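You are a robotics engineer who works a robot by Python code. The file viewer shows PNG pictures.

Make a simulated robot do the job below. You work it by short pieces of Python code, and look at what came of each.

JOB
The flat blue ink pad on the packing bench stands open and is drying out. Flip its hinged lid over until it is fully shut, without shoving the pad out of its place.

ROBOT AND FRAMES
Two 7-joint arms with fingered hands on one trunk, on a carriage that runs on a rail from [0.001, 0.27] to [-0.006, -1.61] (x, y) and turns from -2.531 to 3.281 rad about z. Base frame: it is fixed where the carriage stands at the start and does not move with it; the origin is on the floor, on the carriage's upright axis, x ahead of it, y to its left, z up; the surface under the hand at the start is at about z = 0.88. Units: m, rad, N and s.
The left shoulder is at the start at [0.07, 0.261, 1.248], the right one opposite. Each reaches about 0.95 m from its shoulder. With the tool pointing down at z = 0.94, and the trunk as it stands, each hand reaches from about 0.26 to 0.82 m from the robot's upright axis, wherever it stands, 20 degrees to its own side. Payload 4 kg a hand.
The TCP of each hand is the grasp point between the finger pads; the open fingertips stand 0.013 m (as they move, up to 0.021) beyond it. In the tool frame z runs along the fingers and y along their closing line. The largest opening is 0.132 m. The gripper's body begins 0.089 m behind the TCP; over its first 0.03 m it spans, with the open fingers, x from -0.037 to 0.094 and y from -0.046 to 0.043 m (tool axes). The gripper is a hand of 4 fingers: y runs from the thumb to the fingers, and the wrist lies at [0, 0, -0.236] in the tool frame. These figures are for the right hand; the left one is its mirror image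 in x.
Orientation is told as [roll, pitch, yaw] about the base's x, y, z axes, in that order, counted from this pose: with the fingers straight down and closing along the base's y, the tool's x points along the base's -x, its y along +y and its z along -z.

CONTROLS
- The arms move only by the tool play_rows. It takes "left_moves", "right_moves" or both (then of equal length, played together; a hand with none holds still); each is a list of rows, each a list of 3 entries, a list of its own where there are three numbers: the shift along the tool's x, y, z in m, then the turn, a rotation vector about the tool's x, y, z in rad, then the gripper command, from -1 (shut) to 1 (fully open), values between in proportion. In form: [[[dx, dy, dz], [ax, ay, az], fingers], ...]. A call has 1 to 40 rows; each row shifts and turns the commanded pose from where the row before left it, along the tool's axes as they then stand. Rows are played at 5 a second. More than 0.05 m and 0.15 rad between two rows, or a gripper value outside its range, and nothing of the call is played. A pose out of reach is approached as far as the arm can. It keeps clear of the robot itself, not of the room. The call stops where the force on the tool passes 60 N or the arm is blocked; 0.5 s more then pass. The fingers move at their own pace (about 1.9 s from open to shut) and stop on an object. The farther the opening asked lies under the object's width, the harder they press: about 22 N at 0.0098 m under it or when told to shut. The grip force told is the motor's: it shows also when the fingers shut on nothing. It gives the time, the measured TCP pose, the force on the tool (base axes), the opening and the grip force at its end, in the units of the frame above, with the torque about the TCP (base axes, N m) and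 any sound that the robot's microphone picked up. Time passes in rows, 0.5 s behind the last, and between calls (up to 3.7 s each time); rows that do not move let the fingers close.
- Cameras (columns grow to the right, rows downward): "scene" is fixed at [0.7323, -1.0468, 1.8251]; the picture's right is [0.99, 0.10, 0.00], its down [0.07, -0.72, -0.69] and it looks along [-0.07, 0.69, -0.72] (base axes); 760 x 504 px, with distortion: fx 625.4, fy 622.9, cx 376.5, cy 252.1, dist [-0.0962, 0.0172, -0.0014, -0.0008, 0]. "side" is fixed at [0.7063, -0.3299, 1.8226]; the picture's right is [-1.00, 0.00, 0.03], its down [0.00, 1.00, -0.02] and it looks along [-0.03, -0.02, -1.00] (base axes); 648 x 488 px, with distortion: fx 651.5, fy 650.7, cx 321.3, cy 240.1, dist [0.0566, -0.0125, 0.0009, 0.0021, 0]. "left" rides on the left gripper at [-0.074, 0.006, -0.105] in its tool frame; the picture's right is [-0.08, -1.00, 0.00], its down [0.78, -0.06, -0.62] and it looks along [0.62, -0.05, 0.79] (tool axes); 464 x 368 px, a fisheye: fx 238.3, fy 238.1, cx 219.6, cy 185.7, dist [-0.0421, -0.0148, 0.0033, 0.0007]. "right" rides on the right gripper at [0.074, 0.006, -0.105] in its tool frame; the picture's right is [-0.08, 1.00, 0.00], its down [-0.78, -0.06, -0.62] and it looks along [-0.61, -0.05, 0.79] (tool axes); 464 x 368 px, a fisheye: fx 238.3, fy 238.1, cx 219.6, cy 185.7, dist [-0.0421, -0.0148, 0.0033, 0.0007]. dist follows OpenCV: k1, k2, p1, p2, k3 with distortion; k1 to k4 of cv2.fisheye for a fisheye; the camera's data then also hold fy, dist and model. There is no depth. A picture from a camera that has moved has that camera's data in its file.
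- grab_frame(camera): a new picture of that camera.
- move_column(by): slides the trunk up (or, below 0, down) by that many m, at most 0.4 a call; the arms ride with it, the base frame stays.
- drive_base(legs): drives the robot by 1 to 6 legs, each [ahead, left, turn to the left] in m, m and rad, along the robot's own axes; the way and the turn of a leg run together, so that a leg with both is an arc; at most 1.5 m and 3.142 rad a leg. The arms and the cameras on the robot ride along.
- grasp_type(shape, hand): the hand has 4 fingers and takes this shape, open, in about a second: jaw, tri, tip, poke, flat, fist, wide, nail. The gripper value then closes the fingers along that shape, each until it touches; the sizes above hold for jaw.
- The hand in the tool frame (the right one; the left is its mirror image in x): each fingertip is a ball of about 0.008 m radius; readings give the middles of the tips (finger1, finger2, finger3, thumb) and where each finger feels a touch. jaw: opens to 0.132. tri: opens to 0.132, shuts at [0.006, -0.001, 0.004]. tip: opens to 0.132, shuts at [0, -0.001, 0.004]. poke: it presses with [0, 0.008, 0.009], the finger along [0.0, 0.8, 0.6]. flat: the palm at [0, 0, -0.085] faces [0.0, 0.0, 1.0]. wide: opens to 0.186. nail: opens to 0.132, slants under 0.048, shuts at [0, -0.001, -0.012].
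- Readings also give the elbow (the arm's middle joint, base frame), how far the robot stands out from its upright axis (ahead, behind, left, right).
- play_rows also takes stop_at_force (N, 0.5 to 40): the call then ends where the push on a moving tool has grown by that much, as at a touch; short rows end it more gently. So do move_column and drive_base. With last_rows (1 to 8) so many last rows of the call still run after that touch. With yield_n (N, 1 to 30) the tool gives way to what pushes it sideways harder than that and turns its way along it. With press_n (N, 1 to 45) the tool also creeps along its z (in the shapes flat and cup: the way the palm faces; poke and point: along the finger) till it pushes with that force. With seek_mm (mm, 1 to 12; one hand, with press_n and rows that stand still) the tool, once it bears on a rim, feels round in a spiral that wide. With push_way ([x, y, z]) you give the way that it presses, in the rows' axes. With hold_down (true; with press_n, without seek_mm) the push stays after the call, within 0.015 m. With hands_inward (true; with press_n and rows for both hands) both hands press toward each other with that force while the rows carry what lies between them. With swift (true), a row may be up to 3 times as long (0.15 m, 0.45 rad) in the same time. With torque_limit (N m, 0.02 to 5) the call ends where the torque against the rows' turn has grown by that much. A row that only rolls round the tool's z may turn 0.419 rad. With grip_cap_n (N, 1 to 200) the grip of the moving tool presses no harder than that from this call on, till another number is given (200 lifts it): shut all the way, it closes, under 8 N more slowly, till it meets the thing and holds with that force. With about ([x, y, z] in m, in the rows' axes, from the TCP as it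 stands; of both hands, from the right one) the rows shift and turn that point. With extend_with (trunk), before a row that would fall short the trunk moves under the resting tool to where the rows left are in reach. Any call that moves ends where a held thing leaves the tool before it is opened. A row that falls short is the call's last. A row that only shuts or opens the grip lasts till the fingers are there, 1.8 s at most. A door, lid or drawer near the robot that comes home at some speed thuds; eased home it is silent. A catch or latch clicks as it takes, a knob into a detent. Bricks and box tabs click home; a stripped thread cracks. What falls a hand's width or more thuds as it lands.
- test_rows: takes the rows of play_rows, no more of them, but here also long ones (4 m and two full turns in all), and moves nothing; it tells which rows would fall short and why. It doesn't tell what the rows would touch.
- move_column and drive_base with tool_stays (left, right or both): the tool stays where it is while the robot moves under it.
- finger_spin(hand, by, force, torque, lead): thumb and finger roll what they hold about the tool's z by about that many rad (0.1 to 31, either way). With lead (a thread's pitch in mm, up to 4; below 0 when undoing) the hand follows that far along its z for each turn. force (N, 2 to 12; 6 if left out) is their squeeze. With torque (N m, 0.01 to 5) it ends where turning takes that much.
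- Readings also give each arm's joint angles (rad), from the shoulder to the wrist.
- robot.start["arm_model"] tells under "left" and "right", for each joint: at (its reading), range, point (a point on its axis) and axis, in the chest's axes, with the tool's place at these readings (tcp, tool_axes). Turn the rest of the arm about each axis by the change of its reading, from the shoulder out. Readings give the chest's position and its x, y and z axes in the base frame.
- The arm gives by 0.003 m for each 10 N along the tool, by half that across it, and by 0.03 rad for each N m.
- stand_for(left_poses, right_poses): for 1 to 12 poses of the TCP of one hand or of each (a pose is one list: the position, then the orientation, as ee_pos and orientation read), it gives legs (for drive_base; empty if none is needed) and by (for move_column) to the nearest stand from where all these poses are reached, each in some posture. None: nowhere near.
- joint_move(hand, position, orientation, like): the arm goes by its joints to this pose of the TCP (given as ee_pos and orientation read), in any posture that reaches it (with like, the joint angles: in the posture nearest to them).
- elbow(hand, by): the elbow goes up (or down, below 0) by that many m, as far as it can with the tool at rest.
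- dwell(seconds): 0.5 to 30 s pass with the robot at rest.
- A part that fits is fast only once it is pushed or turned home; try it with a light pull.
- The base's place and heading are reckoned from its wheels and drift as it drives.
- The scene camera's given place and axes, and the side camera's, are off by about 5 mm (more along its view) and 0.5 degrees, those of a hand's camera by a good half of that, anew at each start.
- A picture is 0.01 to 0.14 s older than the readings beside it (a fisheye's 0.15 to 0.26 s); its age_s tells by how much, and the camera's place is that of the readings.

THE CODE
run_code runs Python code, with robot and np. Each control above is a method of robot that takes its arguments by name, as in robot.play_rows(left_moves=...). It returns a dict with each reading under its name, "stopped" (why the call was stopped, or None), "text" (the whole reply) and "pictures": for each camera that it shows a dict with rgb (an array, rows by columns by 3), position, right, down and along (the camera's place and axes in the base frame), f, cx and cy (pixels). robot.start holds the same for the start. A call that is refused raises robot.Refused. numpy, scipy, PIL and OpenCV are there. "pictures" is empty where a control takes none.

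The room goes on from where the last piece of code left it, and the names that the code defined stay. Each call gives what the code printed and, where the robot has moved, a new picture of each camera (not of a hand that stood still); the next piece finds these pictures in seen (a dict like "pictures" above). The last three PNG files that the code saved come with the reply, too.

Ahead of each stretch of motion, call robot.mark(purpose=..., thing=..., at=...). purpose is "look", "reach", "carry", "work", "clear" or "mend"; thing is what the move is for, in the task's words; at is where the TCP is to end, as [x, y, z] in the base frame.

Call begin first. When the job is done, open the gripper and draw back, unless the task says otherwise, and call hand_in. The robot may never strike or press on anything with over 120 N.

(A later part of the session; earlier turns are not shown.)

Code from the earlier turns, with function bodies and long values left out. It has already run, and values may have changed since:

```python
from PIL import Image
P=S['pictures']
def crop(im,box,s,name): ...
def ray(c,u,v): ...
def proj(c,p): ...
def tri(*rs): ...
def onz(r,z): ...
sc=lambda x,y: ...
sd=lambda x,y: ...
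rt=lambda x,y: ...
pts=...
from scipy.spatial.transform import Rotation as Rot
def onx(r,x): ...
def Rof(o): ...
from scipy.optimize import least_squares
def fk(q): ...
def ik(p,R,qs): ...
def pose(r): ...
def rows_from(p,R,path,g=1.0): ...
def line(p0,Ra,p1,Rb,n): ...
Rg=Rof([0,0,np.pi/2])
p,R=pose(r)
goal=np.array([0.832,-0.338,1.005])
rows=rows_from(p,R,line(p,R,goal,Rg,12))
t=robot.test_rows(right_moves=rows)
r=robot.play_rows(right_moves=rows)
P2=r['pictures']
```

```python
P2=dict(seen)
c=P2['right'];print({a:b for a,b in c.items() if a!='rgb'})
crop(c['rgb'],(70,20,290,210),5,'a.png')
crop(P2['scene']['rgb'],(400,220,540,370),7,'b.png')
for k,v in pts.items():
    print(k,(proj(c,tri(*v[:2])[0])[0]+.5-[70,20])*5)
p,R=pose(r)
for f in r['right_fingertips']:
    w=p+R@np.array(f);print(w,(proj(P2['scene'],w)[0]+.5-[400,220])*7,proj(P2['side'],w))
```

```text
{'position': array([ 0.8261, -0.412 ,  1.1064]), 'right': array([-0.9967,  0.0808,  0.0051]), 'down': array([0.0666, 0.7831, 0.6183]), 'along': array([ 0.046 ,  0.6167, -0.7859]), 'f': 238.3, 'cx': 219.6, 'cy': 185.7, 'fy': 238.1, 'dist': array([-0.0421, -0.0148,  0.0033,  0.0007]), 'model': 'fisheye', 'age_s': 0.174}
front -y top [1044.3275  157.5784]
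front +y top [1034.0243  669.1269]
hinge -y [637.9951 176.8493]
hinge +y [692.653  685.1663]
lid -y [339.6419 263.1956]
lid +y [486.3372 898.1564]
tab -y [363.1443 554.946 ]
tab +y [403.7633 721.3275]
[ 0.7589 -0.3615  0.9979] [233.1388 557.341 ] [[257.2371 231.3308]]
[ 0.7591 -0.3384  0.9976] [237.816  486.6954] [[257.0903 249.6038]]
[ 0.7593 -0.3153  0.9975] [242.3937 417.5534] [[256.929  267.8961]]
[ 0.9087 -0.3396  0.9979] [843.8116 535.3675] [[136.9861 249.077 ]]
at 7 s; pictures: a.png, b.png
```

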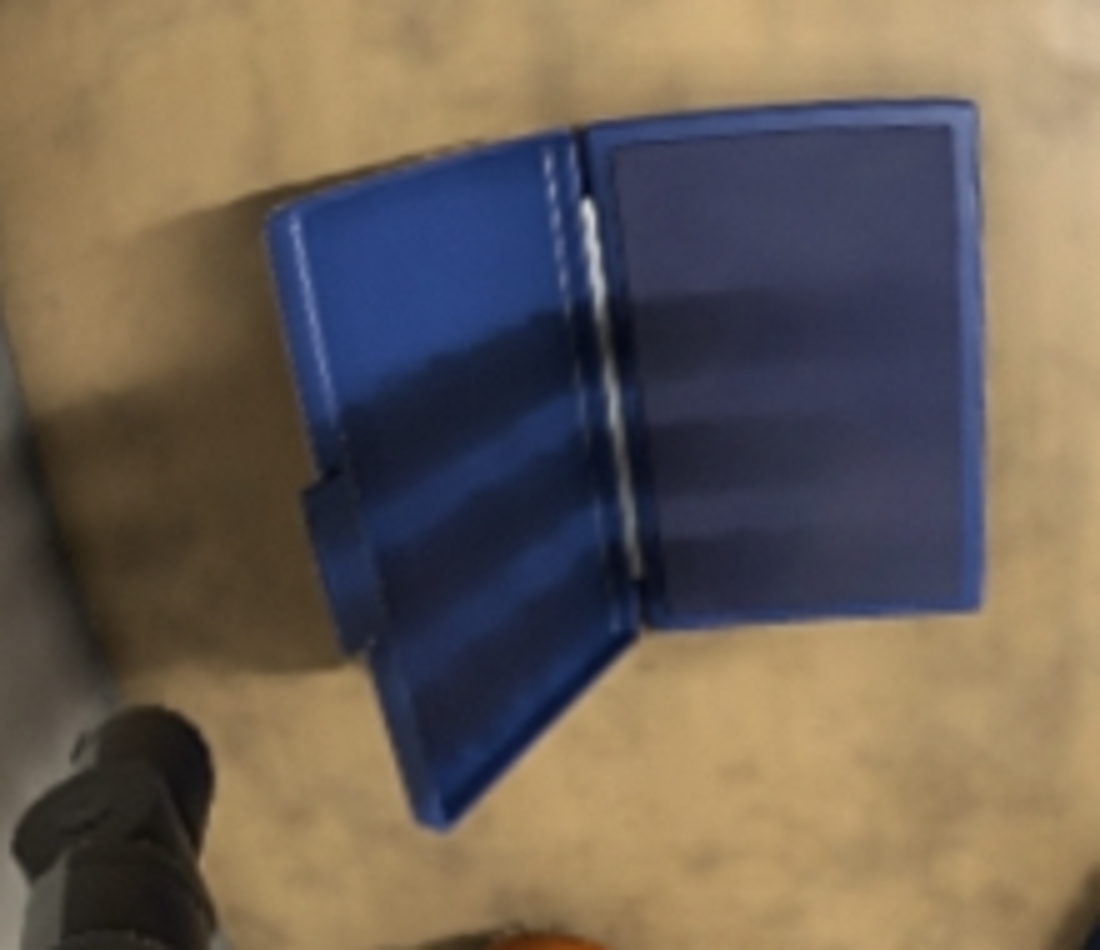

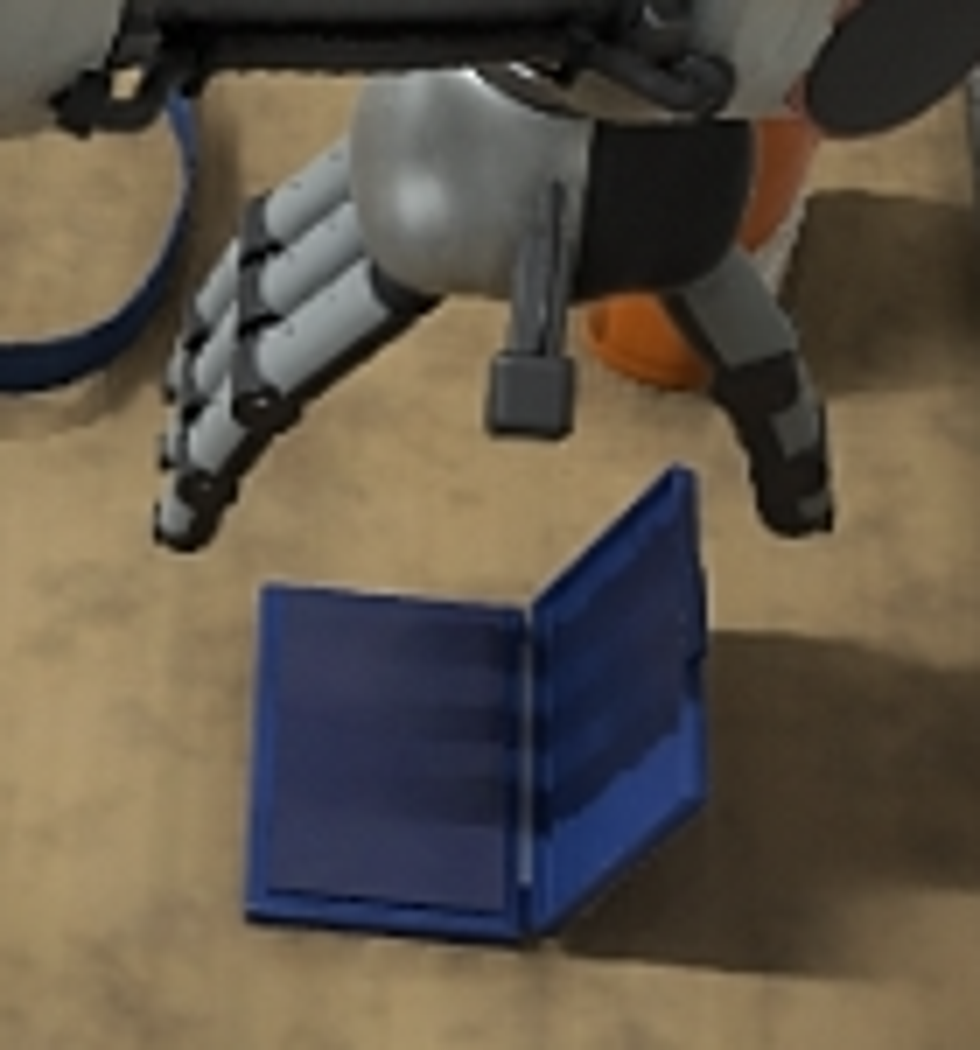

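```python
obs=np.array([[975,102],[983,608],[579,131],[641,628],[283,208],[445,820],[305,490],[343,655]])/5+[70,20]-.5
def model(x,W):
    hx,hy,hz,yaw,th,L,Lt=x
    d=np.array([-np.cos(th),0,np.sin(th)]);n=np.array([np.sin(th),0,np.cos(th)]);Y=np.array([0,1.,0]);X=np.array([1.,0,0])
    q=np.array([-L*X-W/2*Y,-L*X+W/2*Y,-W/2*Y,W/2*Y,L*d-W/2*Y+.002*n,L*d+W/2*Y+.001*n,Lt*d-.0138*Y+.003*n,Lt*d+.0138*Y+.003*n])
    return q@Rot.from_euler('z',yaw).as_matrix().T+[hx,hy,hz]
for W in (0.107,0.108,0.11):
    f=least_squares(lambda x:(proj(c,model(x,W))-obs).ravel(),[.847,-.34,.891,0,2.04,.072,.08])
    print(W,f.x,np.degrees(f.x[4]),np.abs(f.fun).max())
print(model(f.x,W))
```

```text
0.107 [ 0.8573 -0.3468  0.8829  0.0031  1.9985  0.0723  0.0806] 114.50448288045332 1.445341348310194
0.108 [ 0.8576 -0.3463  0.8809  0.003   1.9984  0.073   0.0814] 114.49885001476716 1.4591637309781333
0.11 [ 0.8582 -0.3451  0.8768  0.0029  1.9982  0.0743  0.0829] 114.48904950046403 1.4851754421015926
[[ 0.7841 -0.4003  0.8768]
 [ 0.7837 -0.2903  0.8768]
 [ 0.8584 -0.4001  0.8768]
 [ 0.8581 -0.2901  0.8768]
 [ 0.891  -0.4     0.9436]
 [ 0.8898 -0.29    0.944 ]
 [ 0.8954 -0.3588  0.951 ]
 [ 0.8953 -0.3312  0.951 ]]
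at 7 s; pictures: none, as the robot has not moved
```

```python
from scipy.interpolate import PchipInterpolator
TH=np.array([0.0001,-0.0754,0.0043])
yc=-0.345
def tpose(x,z,tilt):
    Rr=Rot.from_euler('y',tilt).as_matrix()@Rg
    return np.array([x,yc,z])-Rr@TH,Rr
way=[(0.913,0.993,0),(0.917,0.982,0),(0.9195,0.969,0),(0.9195,0.956,0),(0.917,0.947,0),(0.912,0.9445,0),
     (0.906,0.946,.005),(0.900,0.948,.01),(0.894,0.9497,.015),(0.887,0.9513,.02),(0.880,0.9524,.03),(0.873,0.953,.04),(0.866,0.9531,.05),(0.859,0.9528,.06),(0.852,0.952,.07),(0.846,0.9508,.08)]
path=[tpose(*w) for w in way]
p,R=pose(r)
rows=rows_from(p,R,path)
t=robot.test_rows(right_moves=rows);print(t['text'])
if 'every row is in reach' in t['text']:
    robot.mark(purpose="work",thing="lid of the ink pad",at=path[-1][0].tolist())
    r=robot.play_rows(right_moves=rows,stop_at_force=5)
    print(r['stopped']);print(r['text'])
```

```text
every row is in reach
right fingertips at the last pose, as now bent (base frame): [[0.696, -0.368, 0.962], [0.696, -0.345, 0.962], [0.696, -0.322, 0.962], [0.845, -0.344, 0.952]]
None
time_s: 12.2
left_ee_pos: [0.4033, 0.1455, 1.1502]
left_orientation: [-0.001, 0.0, 0.815]
left_ft_force: [0.3, 0.3, 0.4]
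left_ft_torque: [0.0, 0.05, 0.0]
left_opening: 0.1314
left_gripper_force: 0.0
left_shape: jaw
left_fingertips: [[-0.0226, 0.0734, 0.0049], [0.0007, 0.0737, 0.0049], [0.0226, 0.0748, 0.0049], [0.0004, -0.0763, 0.0031]]
left_joint angles: [1.593, 0.098, -1.162, 1.138, -1.728, 1.953, -0.557]
left_elbow: [0.1079, 0.2385, 1.2682]
right_ee_pos: [0.7707, -0.3455, 0.9624]
right_orientation: [0.069, 0.006, 1.575]
right_ft_force: [0.2, 1.2, -0.8]
right_ft_torque: [0.0, 0.02, 0.03]
right_opening: 0.1322
right_gripper_force: 0.1
right_shape: jaw
right_fingertips: [[0.0228, 0.0743, 0.0048], [-0.0003, 0.0742, 0.0052], [-0.0234, 0.0741, 0.0054], [0.0001, -0.0754, 0.0043]]
right_joint angles: [-0.731, 1.888, 0.255, 1.34, -1.159, 1.213, 0.642]
right_elbow: [0.5649, -0.5588, 1.3207]
right joints allow a turn about the tool's z of: [3.142, -3.665]
trunk travel left (down, up): [-0.725, 0.215]
robot x, y, heading: [-0.0021, -0.2678, 0.814]
stands out: [0.685, 1.217, 0.6, 1.149]
chest position: [-0.0019, -0.2686, 1.2455]
chest axes: [[0.6855, 0.7281, 0.0], [-0.7281, 0.6855, 0.0], [0.0, 0.0, 1.0]]
at 12 s; pictures: scene, right, side
```

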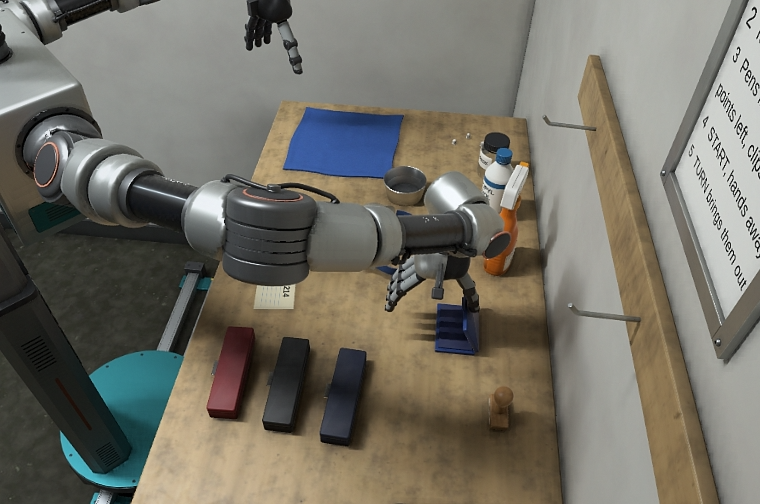

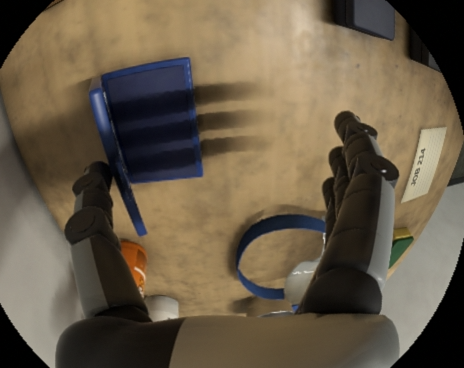

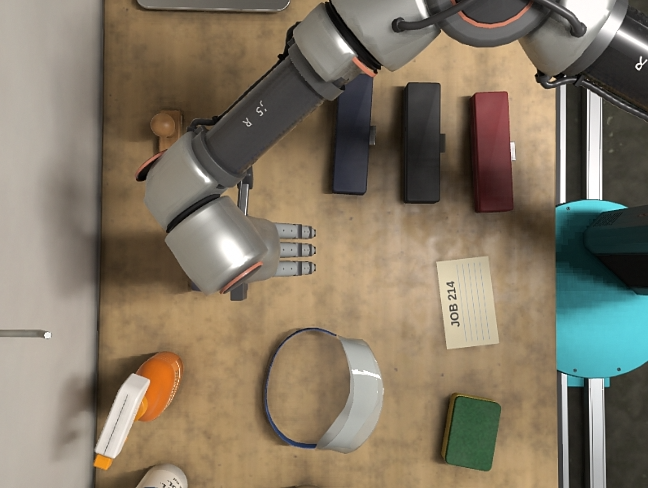

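```python
P3=dict(seen)
c3=P3['right']
crop(c3['rgb'],(50,40,250,250),5,'a.png')
crop(P3['scene']['rgb'],(420,270,520,370),9,'b.png')
p,R=pose(r);print('thumb',p+R@TH)
for W in (0.104,0.107):
    f=least_squares(lambda x:(proj(c,model(x,W))-obs).ravel(),[.847,-.34,.891,0,2.04,.072,.08])
    x=f.x.copy();x[4]=np.radians(72)
    print(x,(proj(c3,model(x,W))+.5-[50,40])*5)
```

```text
thumb [ 0.8456 -0.3453  0.9529]
[ 0.8565 -0.3486  0.889   0.0032  1.2566  0.0703  0.0784] [[680.6005  83.9899]
 [759.2017 668.026 ]
 [243.7832 178.4578]
 [395.1978 709.3392]
 [157.7498 265.5211]
 [425.6177 970.8545]
 [240.5217 615.3331]
 [320.7018 810.0993]]
[ 0.8573 -0.3468  0.8829  0.0031  1.2566  0.0723  0.0806] [[691.0117  80.7113]
 [767.1088 663.242 ]
 [253.9019 173.5573]
 [403.0414 704.5919]
 [173.3709 257.0952]
 [435.7846 964.2698]
 [256.126  609.8228]
 [332.4794 799.8661]]
at 12 s; pictures: a.png, b.png
```

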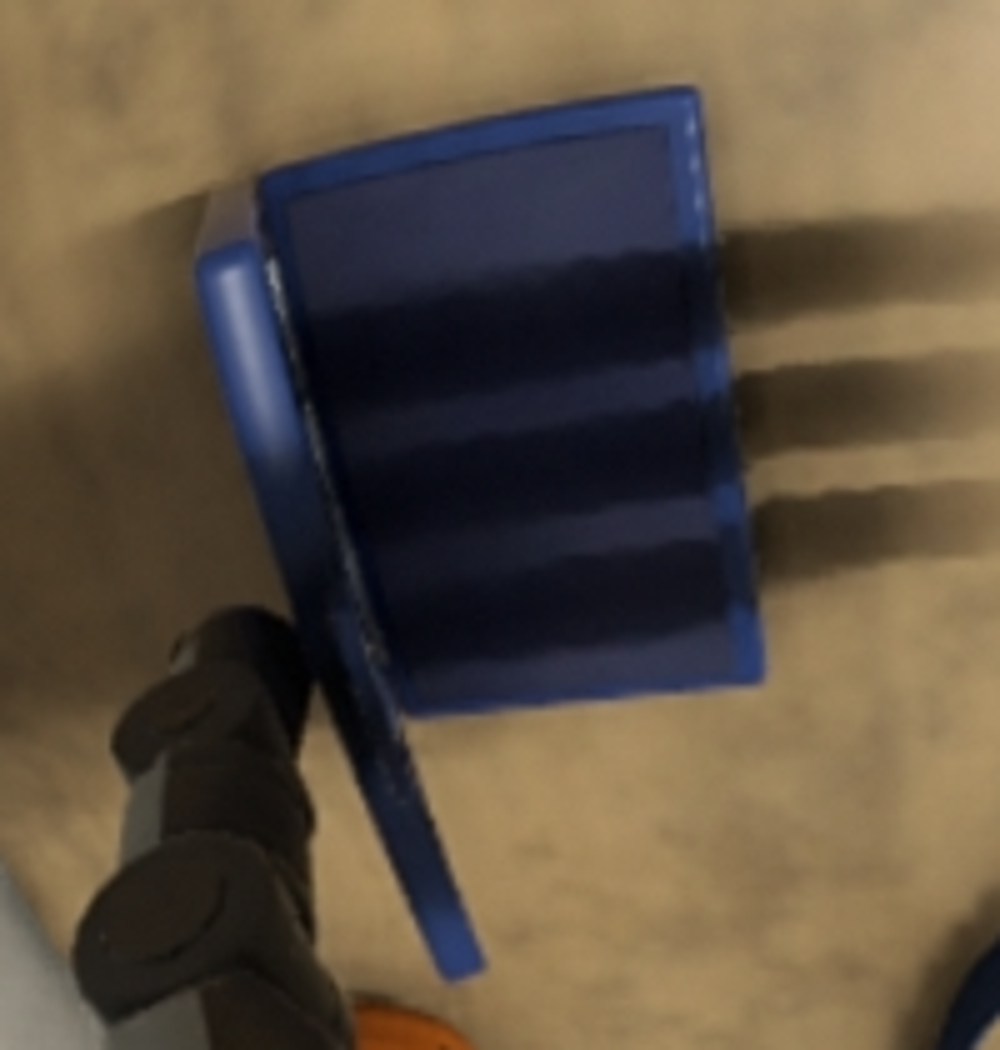

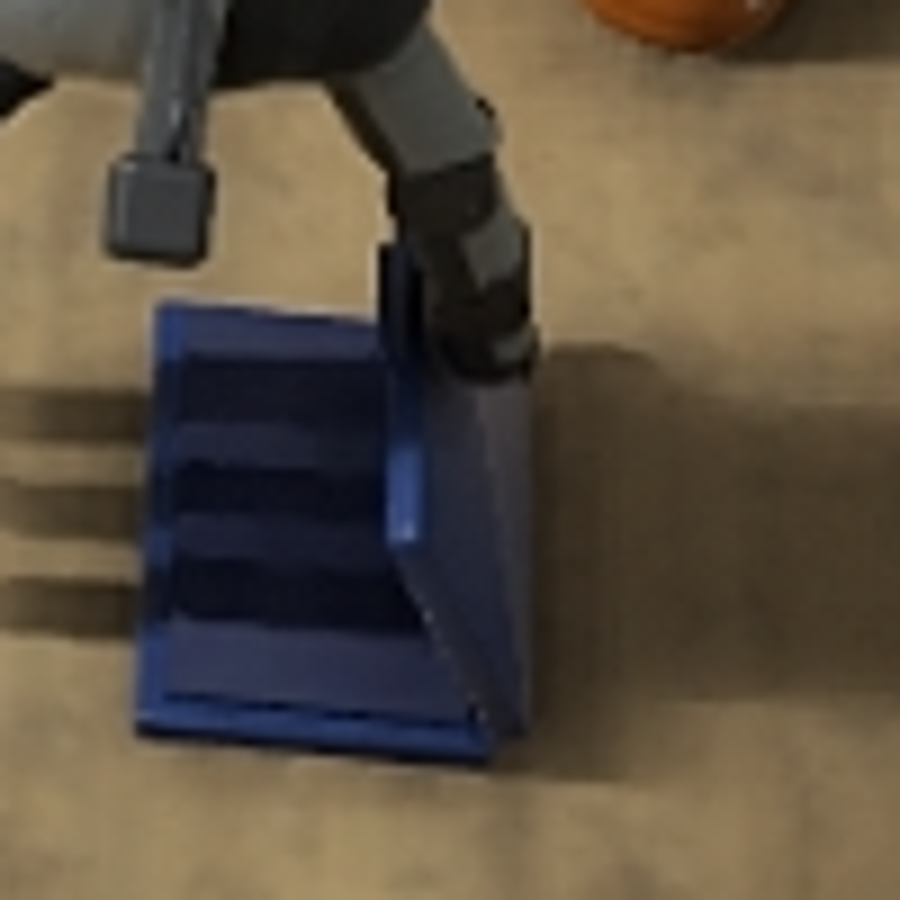

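```python
H=np.array([0.857,0.887])
angs=np.linspace(80,22,15)[1:]
way=[]
for a in angs:
    s=(80-a)/58
    rad=0.067-0.006*min(1,s*1.2)
    way.append((H[0]-rad*np.cos(np.radians(a)),H[1]+rad*np.sin(np.radians(a)),0.07+0.08*s))
x0,z0,tl=way[-1]
for dx,dz in [(-.001,-.003),(-.0017,-.0055),(-.0022,-.0075),(-.0025,-.0095),(-.0026,-.0115),(-.0026,-.0135),(-.0026,-.0155),(-.0026,-.017)]:
    way.append((x0+dx,z0+dz,tl))
print(np.array(way))
path=[tpose(*w) for w in way]
p,R=pose(r)
rows=rows_from(p,R,path)
t=robot.test_rows(right_moves=rows);print(t['text'])
if 'every row is in reach' in t['text']:
    robot.mark(purpose="work",thing="lid of the ink pad",at=path[-1][0].tolist())
    r=robot.play_rows(right_moves=rows,stop_at_force=5)
    print(r['stopped']);print(r['text'])
    p,R=pose(r);print('thumb',p+R@np.array(r['right_fingertips'][3]))
```

```text
[[0.8408 0.9515 0.0757]
 [0.8363 0.9496 0.0814]
 [0.832  0.9475 0.0871]
 [0.828  0.9451 0.0929]
 [0.8241 0.9424 0.0986]
 [0.8205 0.9394 0.1043]
 [0.8171 0.9363 0.11  ]
 [0.814  0.9329 0.1157]
 [0.8112 0.9293 0.1214]
 [0.8086 0.9256 0.1271]
 [0.8064 0.9217 0.1329]
 [0.8043 0.9178 0.1386]
 [0.8022 0.9139 0.1443]
 [0.8004 0.9099 0.15  ]
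 [0.7994 0.9069 0.15  ]
 [0.7987 0.9044 0.15  ]
 [0.7982 0.9024 0.15  ]
 [0.7979 0.9004 0.15  ]
 [0.7978 0.8984 0.15  ]
 [0.7978 0.8964 0.15  ]
 [0.7978 0.8944 0.15  ]
 [0.7978 0.8929 0.15  ]]
every row is in reach
right fingertips at the last pose, as now bent (base frame): [[0.649, -0.367, 0.915], [0.649, -0.344, 0.915], [0.649, -0.321, 0.915], [0.797, -0.344, 0.892]]
stopped in row 19 (right hand): the force on the tool changed by as much as was asked; the commanded pose now lies on the row's line, as far along as the tool got
time_s: 16.6
left_ee_pos: [0.4024, 0.1456, 1.1489]
left_orientation: [-0.001, 0.0, 0.815]
left_ft_force: [-0.6, 0.7, 0.2]
left_ft_torque: [-0.02, -0.02, 0.01]
left_opening: 0.1314
left_gripper_force: 0.0
left_shape: jaw
left_fingertips: [[-0.0226, 0.0734, 0.0049], [0.0007, 0.0737, 0.0049], [0.0226, 0.0748, 0.0049], [0.0004, -0.0763, 0.0031]]
left_joint angles: [1.593, 0.098, -1.162, 1.138, -1.728, 1.953, -0.557]
left_elbow: [0.1079, 0.2385, 1.2682]
right_ee_pos: [0.7247, -0.3434, 0.919]
right_orientation: [0.148, 0.001, 1.572]
right_ft_force: [-0.1, -0.1, 2.6]
right_ft_torque: [-0.02, -0.13, -0.01]
right_opening: 0.1322
right_gripper_force: 0.0
right_shape: jaw
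right_fingertips: [[0.0228, 0.0743, 0.0048], [-0.0003, 0.0742, 0.0052], [-0.0234, 0.0741, 0.0054], [0.0001, -0.0756, 0.0024]]
right_touch: [-, -, -, [-0.0004, -0.0779, 0.0112]]
right_joint angles: [-0.784, 1.857, 0.223, 1.435, -1.143, 1.155, 0.686]
right_elbow: [0.5656, -0.5638, 1.3041]
right joints allow a turn about the tool's z of: [3.142, -3.665]
trunk travel left (down, up): [-0.723, 0.217]
robot x, y, heading: [-0.0021, -0.2678, 0.814]
stands out: [0.685, 1.218, 0.6, 1.149]
chest position: [-0.0024, -0.2686, 1.2455]
chest axes: [[0.6855, 0.7281, 0.0003], [-0.7281, 0.6855, -0.0003], [-0.0004, 0.0, 1.0]]
heard: thud
stopped in row 19 (right hand): the force on the tool changed by as much as was asked; the commanded pose now lies on the row's line, as far along as the tool got
thumb [ 0.7991 -0.3434  0.9055]
at 17 s; pictures: scene, right, side
```

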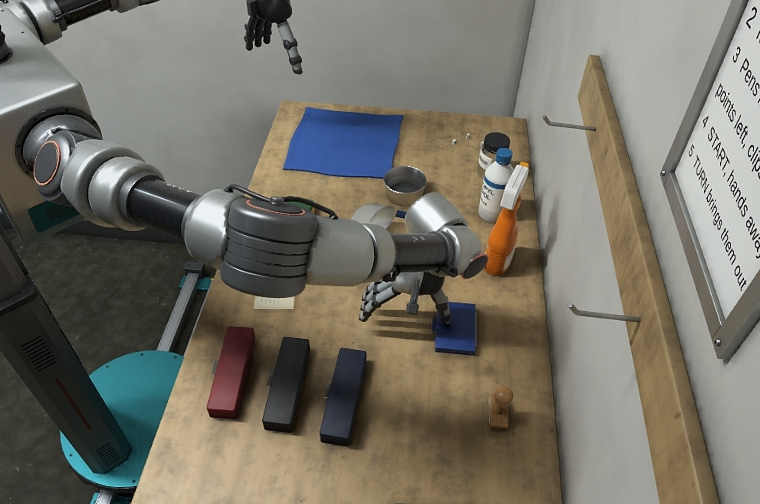

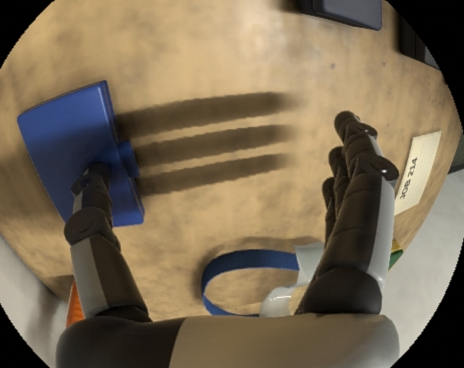

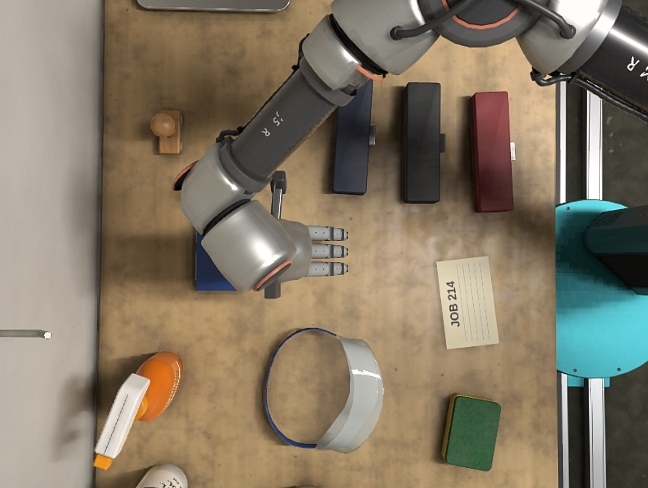

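```python
P4=dict(seen)
crop(P4['right']['rgb'],(0,60,180,250),5,'a.png')
crop(P4['scene']['rgb'],(420,285,500,365),12,'b.png')
```

```text
at 17 s; pictures: a.png, b.png
```

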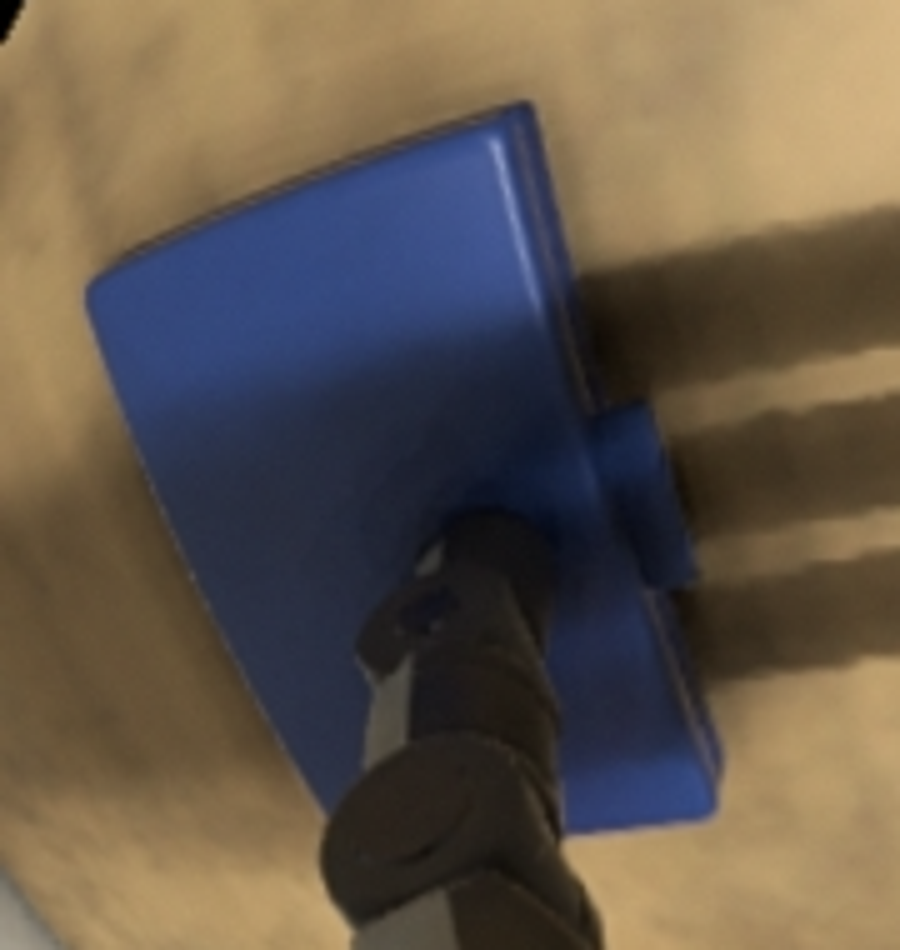

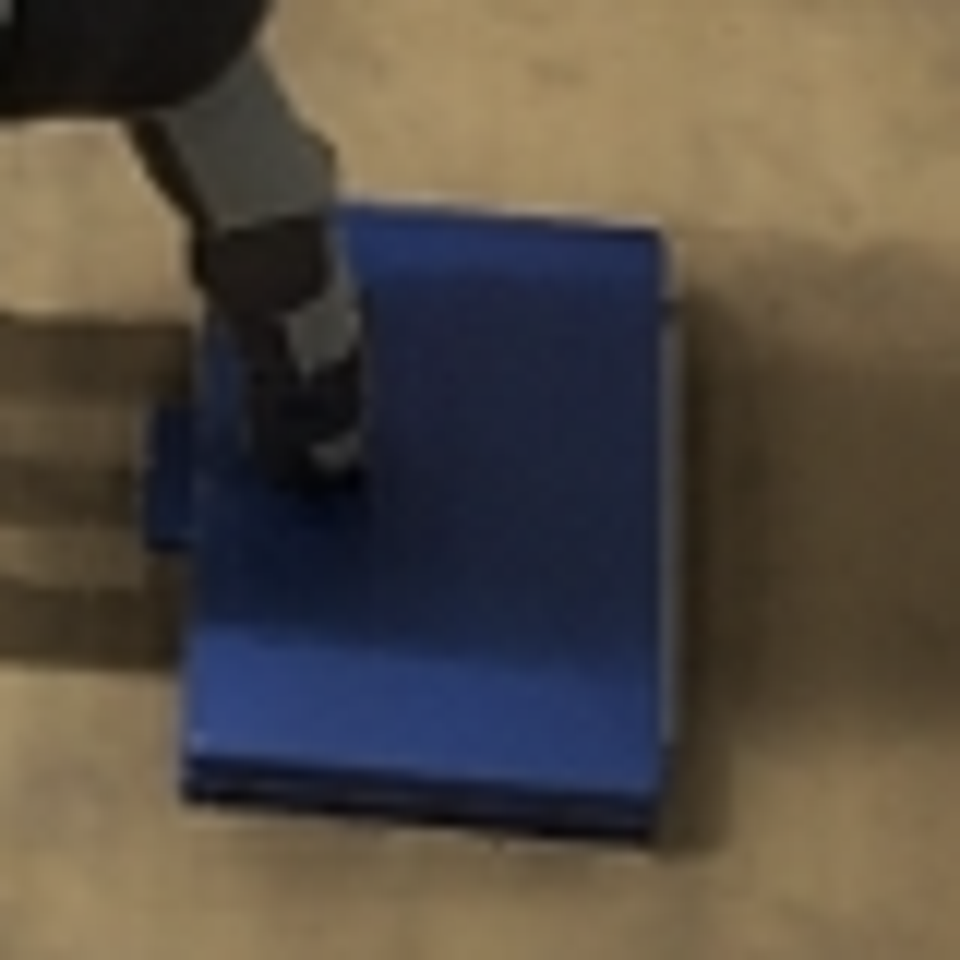

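```python
p,R=pose(r)
end=np.array([0.62,-0.343,1.07])
n=10;path=[]
ctrl=p+[0,0,0.09]
for i in range(1,n+1):
    s=i/n;s=s*s*(3-2*s)
    path.append(((1-s)**2*p+2*s*(1-s)*ctrl+s*s*end,R))
rows=rows_from(p,R,path)
t=robot.test_rows(right_moves=rows);print(t['text'])
if 'every row is in reach' in t['text']:
    robot.mark(purpose="clear",thing="ink pad",at=end.tolist())
    r=robot.play_rows(right_moves=rows)
    print(r['stopped']);print(r['text'])
```

```text
every row is in reach
right fingertips at the last pose, as now bent (base frame): [[0.546, -0.367, 1.076], [0.546, -0.344, 1.076], [0.546, -0.321, 1.076], [0.695, -0.344, 1.055]]
None
time_s: 19.1
left_ee_pos: [0.4027, 0.1456, 1.1485]
left_orientation: [-0.001, 0.0, 0.815]
left_ft_force: [0.3, -0.1, -0.6]
left_ft_torque: [0.02, 0.0, 0.01]
left_opening: 0.1314
left_gripper_force: 0.1
left_shape: jaw
left_fingertips: [[-0.0226, 0.0734, 0.0049], [0.0007, 0.0737, 0.0049], [0.0226, 0.0748, 0.0049], [0.0004, -0.0763, 0.0031]]
left_joint angles: [1.59, 0.099, -1.162, 1.141, -1.73, 1.95, -0.555]
left_elbow: [0.1079, 0.2385, 1.2682]
right_ee_pos: [0.6198, -0.3436, 1.0691]
right_orientation: [0.154, -0.007, 1.572]
right_ft_force: [-0.3, -0.1, 0.7]
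right_ft_torque: [0.01, -0.05, -0.01]
right_opening: 0.1322
right_gripper_force: 0.1
right_shape: jaw
right_fingertips: [[0.0228, 0.0743, 0.0048], [-0.0003, 0.0742, 0.0052], [-0.0234, 0.0741, 0.0054], [-0.0002, -0.0763, 0.0045]]
right_joint angles: [-0.157, 1.433, 0.41, 1.833, -1.494, 1.92, 1.072]
right_elbow: [0.5217, -0.6344, 1.2046]
right joints allow a turn about the tool's z of: [1.92, -4.014]
trunk travel left (down, up): [-0.723, 0.217]
robot x, y, heading: [-0.0021, -0.2678, 0.814]
stands out: [0.685, 1.217, 0.6, 1.149]
chest position: [-0.0005, -0.2681, 1.2479]
chest axes: [[0.6855, 0.7281, 0.0002], [-0.7281, 0.6855, -0.0003], [-0.0003, 0.0001, 1.0]]
at 19 s; pictures: scene, right, side
```

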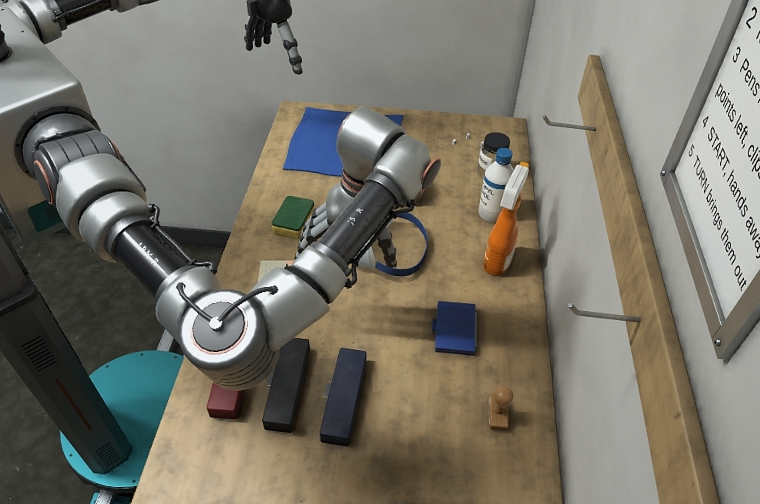

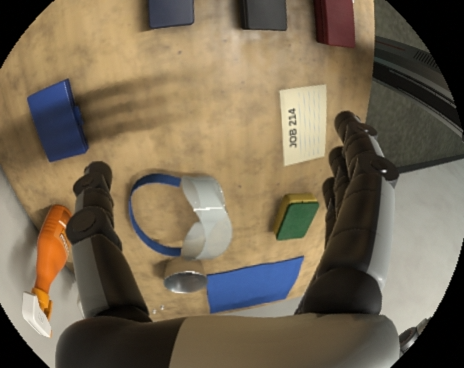

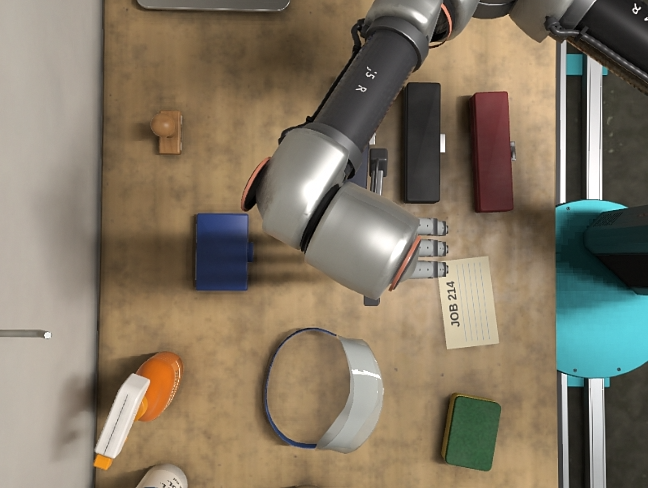

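```python
def pair(cam,box,s,name):
    ims=[np.array(Image.fromarray(Q[cam]['rgb']).crop(box).resize(((box[2]-box[0])*s,(box[3]-box[1])*s),Image.BICUBIC)) for Q in (P,seen)]
    Image.fromarray(np.hstack(ims)).save(name)
pair('scene',(425,285,505,365),9,'a.png')
pair('side',(155,200,265,300),6,'b.png')
crop(seen['right']['rgb'],(15,65,115,175),9,'c.png')
```

```text
at 19 s; pictures: a.png, b.png, c.png
```

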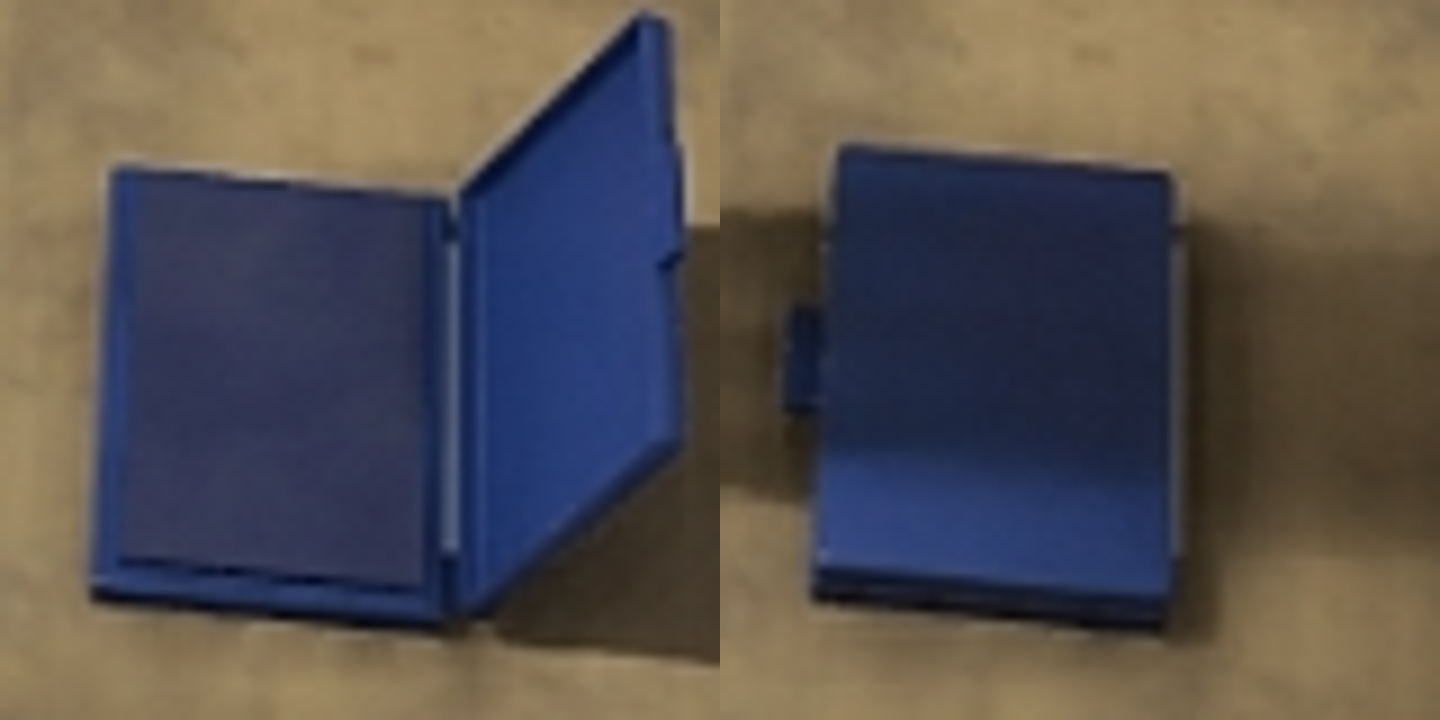

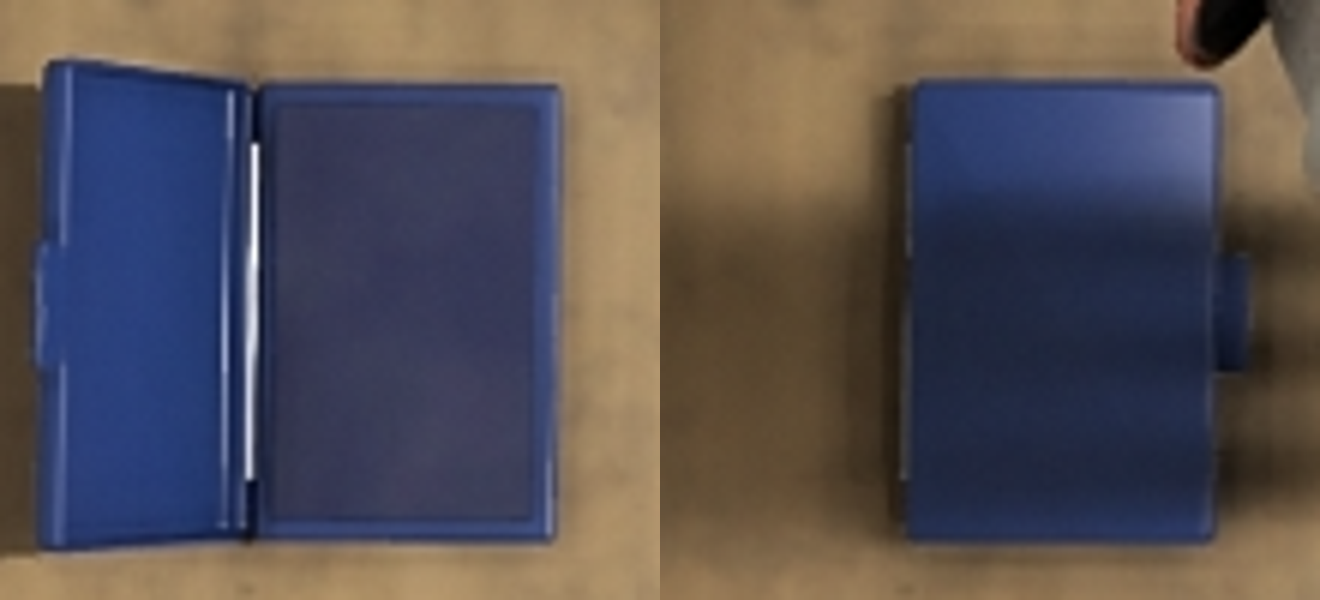

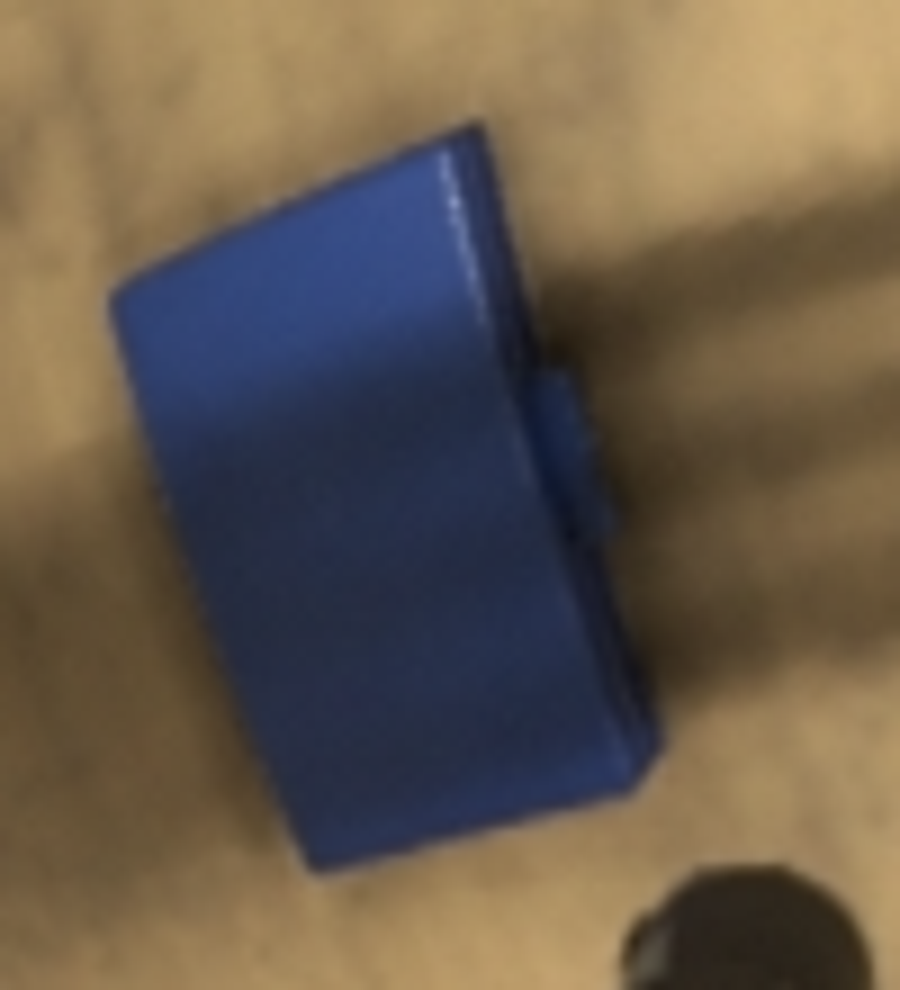

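Request:
hand_in()

```text
Handed in.
```

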